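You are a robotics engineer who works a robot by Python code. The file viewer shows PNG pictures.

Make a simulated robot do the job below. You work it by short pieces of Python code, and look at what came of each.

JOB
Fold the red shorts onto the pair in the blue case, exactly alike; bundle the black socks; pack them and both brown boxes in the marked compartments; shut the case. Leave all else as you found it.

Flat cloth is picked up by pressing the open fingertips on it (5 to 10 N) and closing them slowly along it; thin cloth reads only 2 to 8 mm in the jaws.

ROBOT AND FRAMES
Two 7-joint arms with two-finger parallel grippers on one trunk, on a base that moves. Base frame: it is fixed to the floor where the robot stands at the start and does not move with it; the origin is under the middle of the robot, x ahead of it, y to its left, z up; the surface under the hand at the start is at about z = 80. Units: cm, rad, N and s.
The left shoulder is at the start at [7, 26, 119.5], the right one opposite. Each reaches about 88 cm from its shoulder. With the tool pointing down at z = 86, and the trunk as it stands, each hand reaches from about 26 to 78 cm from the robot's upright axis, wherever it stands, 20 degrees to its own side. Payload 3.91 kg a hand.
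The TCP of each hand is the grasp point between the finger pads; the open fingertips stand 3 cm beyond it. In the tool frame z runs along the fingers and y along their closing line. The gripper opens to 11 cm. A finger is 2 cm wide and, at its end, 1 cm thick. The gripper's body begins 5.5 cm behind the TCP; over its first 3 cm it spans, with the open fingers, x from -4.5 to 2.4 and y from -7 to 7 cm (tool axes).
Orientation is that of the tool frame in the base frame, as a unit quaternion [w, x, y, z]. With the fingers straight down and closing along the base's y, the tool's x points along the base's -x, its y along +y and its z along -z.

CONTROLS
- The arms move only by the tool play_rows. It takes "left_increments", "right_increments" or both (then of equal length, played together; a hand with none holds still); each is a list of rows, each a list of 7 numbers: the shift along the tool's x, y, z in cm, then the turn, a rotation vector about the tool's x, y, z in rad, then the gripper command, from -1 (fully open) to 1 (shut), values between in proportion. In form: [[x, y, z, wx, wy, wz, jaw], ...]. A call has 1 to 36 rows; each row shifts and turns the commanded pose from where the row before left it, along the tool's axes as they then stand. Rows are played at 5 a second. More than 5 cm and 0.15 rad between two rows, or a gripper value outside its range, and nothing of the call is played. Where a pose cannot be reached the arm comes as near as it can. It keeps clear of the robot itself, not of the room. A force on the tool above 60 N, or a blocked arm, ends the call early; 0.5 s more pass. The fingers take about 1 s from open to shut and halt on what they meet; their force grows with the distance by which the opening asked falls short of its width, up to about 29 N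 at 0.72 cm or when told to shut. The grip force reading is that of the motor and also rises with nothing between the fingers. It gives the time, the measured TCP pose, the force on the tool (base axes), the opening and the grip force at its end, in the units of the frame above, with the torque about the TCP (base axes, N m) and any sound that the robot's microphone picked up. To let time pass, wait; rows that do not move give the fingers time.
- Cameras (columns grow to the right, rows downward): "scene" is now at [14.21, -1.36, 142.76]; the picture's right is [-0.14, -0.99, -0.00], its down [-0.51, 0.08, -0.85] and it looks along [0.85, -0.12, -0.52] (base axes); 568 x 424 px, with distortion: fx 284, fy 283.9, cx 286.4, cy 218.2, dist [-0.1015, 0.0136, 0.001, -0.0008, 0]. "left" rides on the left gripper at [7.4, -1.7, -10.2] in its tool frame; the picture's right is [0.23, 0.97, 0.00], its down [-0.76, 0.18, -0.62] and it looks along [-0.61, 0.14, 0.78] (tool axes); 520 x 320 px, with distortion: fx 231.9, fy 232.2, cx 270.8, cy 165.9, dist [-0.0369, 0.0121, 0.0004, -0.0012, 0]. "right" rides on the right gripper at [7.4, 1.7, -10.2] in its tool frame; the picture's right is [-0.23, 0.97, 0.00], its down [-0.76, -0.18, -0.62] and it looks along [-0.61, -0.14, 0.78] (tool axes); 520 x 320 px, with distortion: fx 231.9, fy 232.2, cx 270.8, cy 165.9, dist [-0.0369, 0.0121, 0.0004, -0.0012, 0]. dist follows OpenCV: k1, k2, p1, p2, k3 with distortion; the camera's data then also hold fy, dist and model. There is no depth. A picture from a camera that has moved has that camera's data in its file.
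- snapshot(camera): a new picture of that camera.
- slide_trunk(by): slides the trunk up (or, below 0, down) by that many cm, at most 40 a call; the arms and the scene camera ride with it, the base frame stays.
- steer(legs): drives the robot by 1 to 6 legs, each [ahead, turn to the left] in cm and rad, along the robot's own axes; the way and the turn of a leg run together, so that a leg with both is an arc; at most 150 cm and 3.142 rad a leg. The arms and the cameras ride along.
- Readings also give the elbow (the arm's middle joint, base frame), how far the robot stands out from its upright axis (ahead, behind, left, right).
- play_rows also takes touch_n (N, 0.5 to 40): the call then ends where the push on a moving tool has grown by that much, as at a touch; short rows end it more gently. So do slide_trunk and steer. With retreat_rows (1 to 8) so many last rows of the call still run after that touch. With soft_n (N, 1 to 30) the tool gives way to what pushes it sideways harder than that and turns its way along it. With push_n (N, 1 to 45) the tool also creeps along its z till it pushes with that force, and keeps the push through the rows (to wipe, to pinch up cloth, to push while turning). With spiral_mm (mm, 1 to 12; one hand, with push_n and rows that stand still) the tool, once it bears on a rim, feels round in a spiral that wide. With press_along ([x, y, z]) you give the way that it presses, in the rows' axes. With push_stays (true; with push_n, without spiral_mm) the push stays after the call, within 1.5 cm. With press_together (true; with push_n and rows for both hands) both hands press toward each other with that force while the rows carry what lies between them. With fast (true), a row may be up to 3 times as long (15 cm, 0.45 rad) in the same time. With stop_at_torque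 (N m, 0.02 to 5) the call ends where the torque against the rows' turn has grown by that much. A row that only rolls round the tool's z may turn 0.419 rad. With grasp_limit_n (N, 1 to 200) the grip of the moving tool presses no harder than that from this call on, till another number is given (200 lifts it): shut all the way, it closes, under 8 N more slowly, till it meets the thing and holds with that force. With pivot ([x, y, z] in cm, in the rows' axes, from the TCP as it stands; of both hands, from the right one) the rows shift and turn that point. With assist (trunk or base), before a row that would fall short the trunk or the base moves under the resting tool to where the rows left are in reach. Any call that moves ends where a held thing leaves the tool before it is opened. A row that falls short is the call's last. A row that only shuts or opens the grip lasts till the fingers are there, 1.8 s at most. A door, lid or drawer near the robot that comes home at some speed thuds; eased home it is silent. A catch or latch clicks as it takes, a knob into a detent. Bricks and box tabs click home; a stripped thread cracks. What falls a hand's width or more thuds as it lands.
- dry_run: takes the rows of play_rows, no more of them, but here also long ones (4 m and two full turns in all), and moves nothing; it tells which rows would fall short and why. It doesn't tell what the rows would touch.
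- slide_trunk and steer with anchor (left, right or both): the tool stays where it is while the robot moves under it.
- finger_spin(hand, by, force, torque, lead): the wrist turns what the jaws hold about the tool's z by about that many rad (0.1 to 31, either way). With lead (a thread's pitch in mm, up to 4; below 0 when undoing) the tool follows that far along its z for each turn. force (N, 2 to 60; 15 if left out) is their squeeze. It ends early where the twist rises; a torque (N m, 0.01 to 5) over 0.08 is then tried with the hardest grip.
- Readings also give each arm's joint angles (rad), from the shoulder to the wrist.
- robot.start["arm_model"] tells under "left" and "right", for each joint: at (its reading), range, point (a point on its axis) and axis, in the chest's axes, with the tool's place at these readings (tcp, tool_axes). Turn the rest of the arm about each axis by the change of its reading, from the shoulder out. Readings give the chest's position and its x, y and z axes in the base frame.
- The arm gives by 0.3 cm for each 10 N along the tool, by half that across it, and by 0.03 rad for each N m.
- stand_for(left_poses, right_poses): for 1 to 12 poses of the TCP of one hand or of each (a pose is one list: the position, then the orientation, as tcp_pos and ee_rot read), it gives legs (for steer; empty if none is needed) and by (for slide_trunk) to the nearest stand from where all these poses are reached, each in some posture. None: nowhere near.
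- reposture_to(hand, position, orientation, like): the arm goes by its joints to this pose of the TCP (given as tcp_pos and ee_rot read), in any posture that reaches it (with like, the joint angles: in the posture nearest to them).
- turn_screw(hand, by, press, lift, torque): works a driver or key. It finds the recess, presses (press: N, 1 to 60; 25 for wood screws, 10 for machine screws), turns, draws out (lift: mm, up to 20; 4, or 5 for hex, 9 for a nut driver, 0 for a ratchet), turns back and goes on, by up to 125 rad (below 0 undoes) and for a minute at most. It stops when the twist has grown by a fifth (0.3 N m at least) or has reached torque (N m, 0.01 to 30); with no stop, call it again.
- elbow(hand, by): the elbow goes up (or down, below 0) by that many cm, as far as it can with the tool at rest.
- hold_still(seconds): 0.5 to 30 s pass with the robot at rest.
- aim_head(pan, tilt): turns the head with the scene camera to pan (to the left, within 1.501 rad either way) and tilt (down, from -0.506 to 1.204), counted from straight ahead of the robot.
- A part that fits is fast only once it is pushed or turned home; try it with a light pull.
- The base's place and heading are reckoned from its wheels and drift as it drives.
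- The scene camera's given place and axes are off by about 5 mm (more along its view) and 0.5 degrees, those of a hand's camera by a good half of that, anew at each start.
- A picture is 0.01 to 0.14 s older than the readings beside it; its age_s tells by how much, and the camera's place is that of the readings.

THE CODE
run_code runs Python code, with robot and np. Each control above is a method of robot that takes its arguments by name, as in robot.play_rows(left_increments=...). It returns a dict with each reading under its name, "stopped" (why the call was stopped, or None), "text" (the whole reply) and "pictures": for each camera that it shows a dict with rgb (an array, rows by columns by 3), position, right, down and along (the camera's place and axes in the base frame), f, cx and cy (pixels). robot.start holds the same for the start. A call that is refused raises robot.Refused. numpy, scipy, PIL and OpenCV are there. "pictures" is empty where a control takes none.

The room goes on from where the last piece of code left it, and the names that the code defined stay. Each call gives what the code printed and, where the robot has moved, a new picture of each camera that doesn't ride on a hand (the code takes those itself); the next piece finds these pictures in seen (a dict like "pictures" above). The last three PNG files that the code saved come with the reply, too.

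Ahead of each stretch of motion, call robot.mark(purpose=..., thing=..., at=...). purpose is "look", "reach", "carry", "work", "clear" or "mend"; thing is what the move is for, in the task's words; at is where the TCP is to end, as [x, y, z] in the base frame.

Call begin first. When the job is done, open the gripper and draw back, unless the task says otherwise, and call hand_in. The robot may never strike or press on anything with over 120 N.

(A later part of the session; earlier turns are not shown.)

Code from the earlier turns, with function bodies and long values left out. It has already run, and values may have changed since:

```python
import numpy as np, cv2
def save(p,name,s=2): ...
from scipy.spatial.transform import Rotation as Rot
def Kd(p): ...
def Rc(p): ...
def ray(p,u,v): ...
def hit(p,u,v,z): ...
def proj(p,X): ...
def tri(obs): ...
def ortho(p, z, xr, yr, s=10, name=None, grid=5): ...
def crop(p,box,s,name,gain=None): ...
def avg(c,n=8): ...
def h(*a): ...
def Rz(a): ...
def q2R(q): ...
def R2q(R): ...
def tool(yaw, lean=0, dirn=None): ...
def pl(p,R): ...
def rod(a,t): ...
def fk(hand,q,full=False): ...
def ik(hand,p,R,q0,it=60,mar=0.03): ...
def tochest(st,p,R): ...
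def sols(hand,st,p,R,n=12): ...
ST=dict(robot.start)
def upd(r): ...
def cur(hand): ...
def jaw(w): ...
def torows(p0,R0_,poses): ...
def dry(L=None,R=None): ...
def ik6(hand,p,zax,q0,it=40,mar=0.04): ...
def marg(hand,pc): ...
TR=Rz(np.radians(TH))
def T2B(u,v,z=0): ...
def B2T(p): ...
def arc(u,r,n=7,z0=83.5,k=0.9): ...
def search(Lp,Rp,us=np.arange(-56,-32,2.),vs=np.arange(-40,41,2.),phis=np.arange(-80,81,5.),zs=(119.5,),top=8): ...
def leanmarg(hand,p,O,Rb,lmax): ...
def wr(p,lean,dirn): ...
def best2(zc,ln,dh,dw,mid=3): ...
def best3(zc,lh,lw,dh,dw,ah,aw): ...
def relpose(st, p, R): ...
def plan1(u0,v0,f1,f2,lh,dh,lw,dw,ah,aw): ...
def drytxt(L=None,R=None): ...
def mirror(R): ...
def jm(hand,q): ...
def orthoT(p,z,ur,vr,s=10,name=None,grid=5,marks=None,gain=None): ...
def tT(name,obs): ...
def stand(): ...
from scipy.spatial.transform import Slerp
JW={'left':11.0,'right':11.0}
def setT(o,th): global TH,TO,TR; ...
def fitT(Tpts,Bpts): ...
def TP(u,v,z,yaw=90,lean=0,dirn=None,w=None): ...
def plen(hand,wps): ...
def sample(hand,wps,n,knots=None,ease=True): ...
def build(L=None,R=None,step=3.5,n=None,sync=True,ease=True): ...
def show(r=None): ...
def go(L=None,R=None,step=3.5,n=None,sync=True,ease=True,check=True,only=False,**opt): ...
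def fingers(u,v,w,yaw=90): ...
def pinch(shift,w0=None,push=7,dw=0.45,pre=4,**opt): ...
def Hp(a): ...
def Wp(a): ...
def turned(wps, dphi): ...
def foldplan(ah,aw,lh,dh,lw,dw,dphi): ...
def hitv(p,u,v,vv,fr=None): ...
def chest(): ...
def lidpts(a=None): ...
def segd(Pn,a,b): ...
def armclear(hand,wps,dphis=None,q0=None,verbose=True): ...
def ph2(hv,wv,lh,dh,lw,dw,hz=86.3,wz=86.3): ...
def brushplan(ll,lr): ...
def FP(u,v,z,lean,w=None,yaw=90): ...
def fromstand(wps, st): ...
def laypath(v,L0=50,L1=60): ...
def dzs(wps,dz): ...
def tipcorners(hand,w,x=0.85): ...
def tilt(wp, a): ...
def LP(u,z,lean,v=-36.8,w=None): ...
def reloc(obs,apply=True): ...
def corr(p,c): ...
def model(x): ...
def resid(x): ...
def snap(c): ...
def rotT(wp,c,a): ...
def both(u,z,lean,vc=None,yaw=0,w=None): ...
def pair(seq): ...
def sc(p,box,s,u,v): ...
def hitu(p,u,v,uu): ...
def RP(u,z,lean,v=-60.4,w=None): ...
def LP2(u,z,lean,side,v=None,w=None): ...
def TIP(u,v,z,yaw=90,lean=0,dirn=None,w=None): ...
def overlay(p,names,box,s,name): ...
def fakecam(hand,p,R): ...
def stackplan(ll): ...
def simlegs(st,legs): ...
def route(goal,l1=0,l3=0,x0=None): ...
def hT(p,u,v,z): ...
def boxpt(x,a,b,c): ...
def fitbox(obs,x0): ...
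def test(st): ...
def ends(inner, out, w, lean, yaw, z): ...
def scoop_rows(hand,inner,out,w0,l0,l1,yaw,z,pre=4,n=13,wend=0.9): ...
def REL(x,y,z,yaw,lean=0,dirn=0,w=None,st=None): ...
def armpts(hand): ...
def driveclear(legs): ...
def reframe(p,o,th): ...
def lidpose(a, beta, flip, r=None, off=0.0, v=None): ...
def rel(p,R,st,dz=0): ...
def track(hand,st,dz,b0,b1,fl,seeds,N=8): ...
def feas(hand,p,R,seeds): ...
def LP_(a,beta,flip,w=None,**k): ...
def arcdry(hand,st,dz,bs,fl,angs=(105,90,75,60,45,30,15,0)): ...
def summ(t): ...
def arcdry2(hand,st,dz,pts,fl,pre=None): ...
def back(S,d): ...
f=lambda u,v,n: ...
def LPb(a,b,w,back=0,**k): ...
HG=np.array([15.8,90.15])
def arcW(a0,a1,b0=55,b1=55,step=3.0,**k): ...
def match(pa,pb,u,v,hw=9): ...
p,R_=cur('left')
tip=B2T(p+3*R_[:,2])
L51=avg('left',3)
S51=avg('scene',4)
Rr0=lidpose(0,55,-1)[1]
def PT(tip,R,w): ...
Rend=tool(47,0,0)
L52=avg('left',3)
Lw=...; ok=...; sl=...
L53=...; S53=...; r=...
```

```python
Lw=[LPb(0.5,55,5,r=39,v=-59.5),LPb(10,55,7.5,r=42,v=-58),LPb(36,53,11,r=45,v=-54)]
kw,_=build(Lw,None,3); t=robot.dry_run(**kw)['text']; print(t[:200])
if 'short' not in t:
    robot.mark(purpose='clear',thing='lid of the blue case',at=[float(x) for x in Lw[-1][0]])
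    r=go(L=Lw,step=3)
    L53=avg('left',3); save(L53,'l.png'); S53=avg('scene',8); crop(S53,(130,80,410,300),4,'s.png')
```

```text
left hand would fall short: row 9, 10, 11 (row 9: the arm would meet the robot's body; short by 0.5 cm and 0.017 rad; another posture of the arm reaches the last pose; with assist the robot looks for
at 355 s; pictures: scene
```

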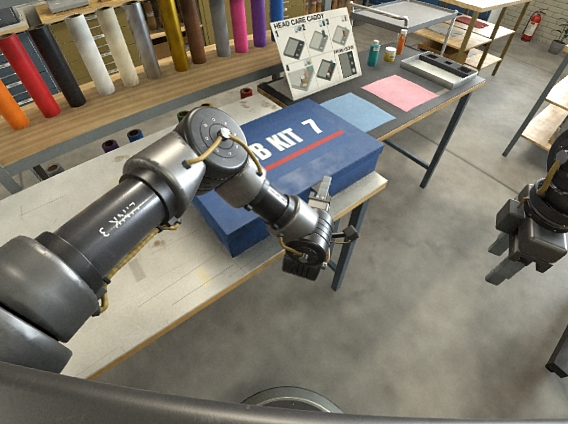

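```python
ok=None
for W in ([LPb(0.5,55,5,r=39,v=-60),LPb(10,55,7.5,r=40.5,v=-60),LPb(34,55,11,r=41,v=-60)],
          [LPb(0.5,55,5,r=39,v=-60.5),LPb(10,55,7.5,r=40,v=-62),LPb(30,55,11,r=40,v=-63)],
          [LPb(0.5,55,5,r=39,v=-60.5),LPb(10,55,7.5,r=39.5,v=-61),LPb(24,55,11,r=39.5,v=-61)]):
    kw,_=build(W,None,3); t=robot.dry_run(**kw)['text']; print(t[:160])
    if 'short' not in t: ok=W; break
if ok:
    robot.mark(purpose='clear',thing='lid of the blue case',at=[float(x) for x in ok[-1][0]])
    r=go(L=ok,step=3)
    L53=avg('left',3); save(L53,'l.png'); S53=avg('scene',8); crop(S53,(130,80,410,300),4,'s.png')
```

```text
every row is in reach
>> ["left joints allow a turn about the tool's z of: [0.349, -6.283]"]
left T [-19.41 -57.55 114.05] zax [ 0.47 -0.82 -0.33] w 11.0 grip 0.1 F [0.0, -0.3, -0.1]
right T [-57.06 -60.68 104.03] zax [ 0.  0. -1.] w 4.95 grip 0.0 F [-0.1, -0.1, -0.3]
t 358.1 stopped None stand [-63.24 -13.06 -43.1 ] chest z 119.58 {}
at 358 s; pictures: scene, l.png, s.png
```

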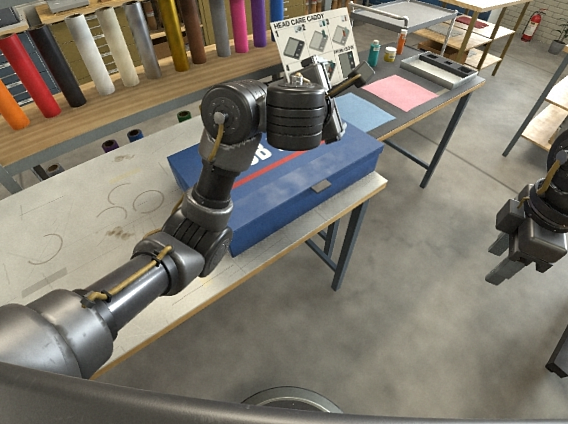

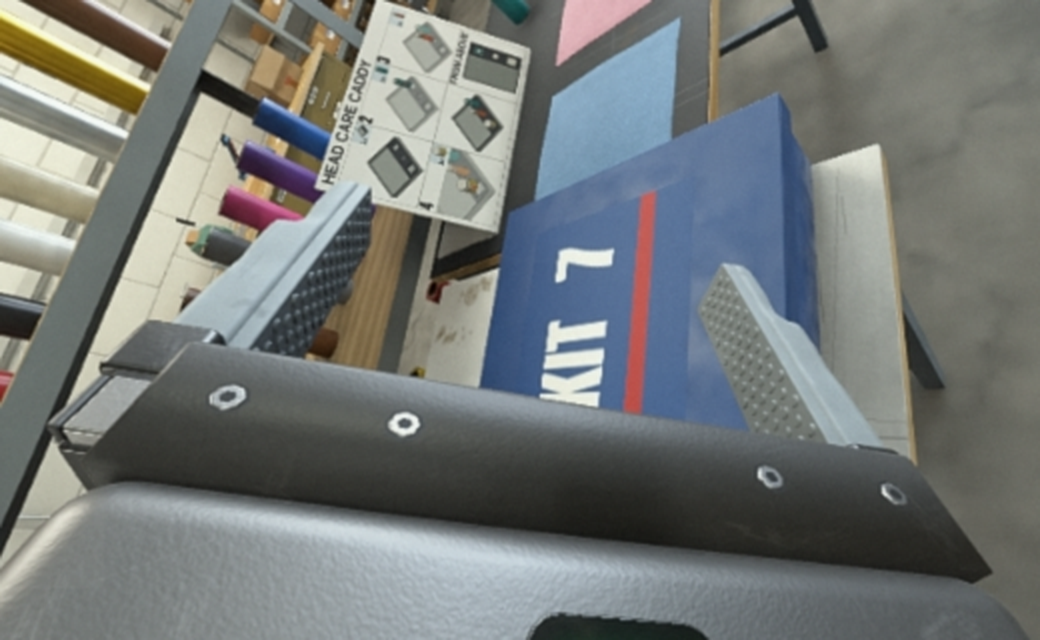

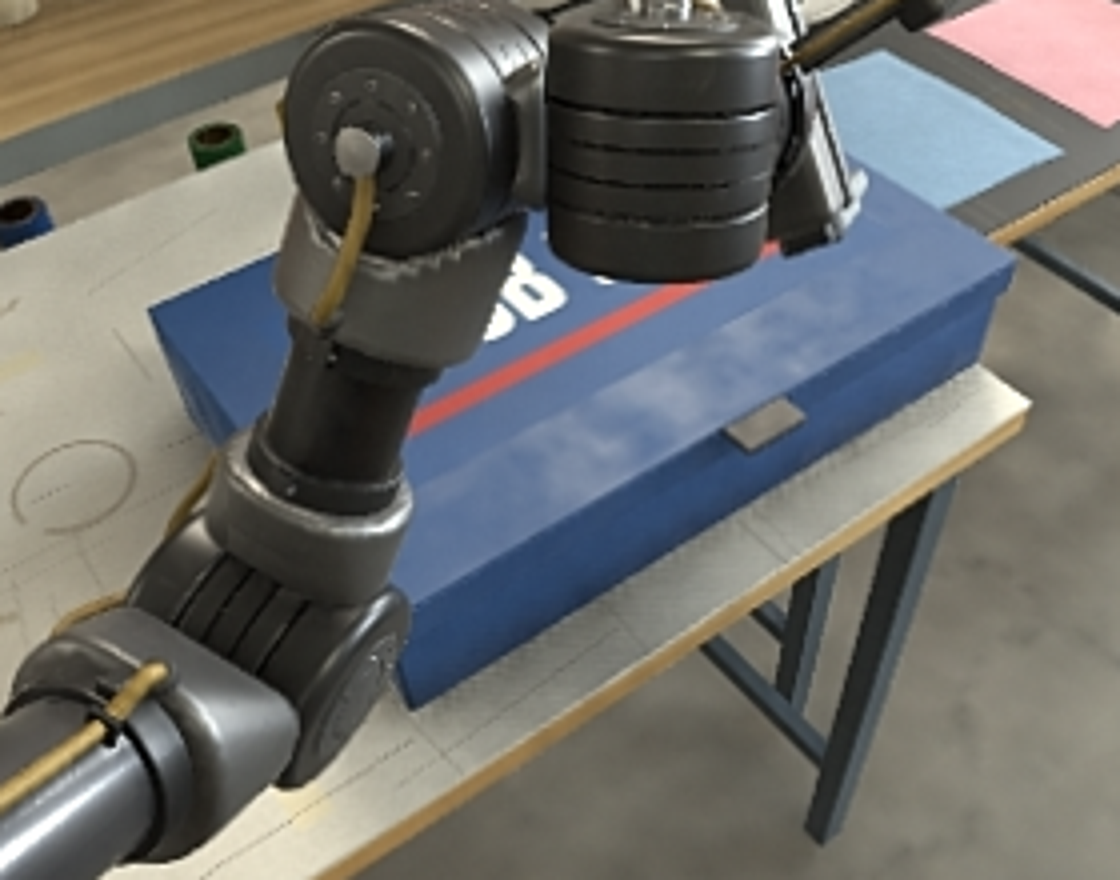

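```python
print('elbow',B2T(ST['left_elbow'])); print(np.round(armpts('left'),1))
bx=(130,80,410,300)
print('lid front right top, at v=-84.5:')
for nm,(u,v),vv in(('front right',(1017,257),-84.5),('rear left',(148,306),-33.0)):
    p,a,b=sc(S53,bx,4,u,v); o=B2T(p['position']); d=B2T(hit(p,a,b,80.0))-o; print(nm,o+d*(vv-o[1])/d[1])
for nm,(u,v),vv in(('front left',(388,620),-33.0),('rear right',(712,73),-84.5)):
    p,a,b=sc(S51,bx,4,u,v); o=B2T(p['position']); d=B2T(hit(p,a,b,80.0))-o; print(nm,o+d*(vv-o[1])/d[1])
print('case FL bottom',B2T(hit(*sc(S53,bx,4,412,711),80.05)),'FR bottom',B2T(hit(*sc(S53,bx,4,979,365),80.05)))
```

```text
elbow [-21.82 -25.9   99.4 ]
[[-40.1   0.5 119.6]
 [-21.8 -26.   99.4]
 [-21.9 -37.9 119.6]
 [-28.5 -42.  120.2]
 [-23.2 -51.  116.6]
 [-29.3 -53.5 120.8]
 [-18.  -60.  113. ]]
lid front right top, at v=-84.5:
front right [-17.66 -84.5   90.62]
rear left [ 15.48 -33.    90.96]
front left [-17.13 -33.    89.9 ]
rear right [ 15.9  -84.5   90.42]
case FL bottom [-16.81 -32.94  80.05] FR bottom [-17.29 -84.39  80.05]
at 358 s; pictures: none, as the robot has not moved
```

Request:
hand_in()

```text
Handed in.
```

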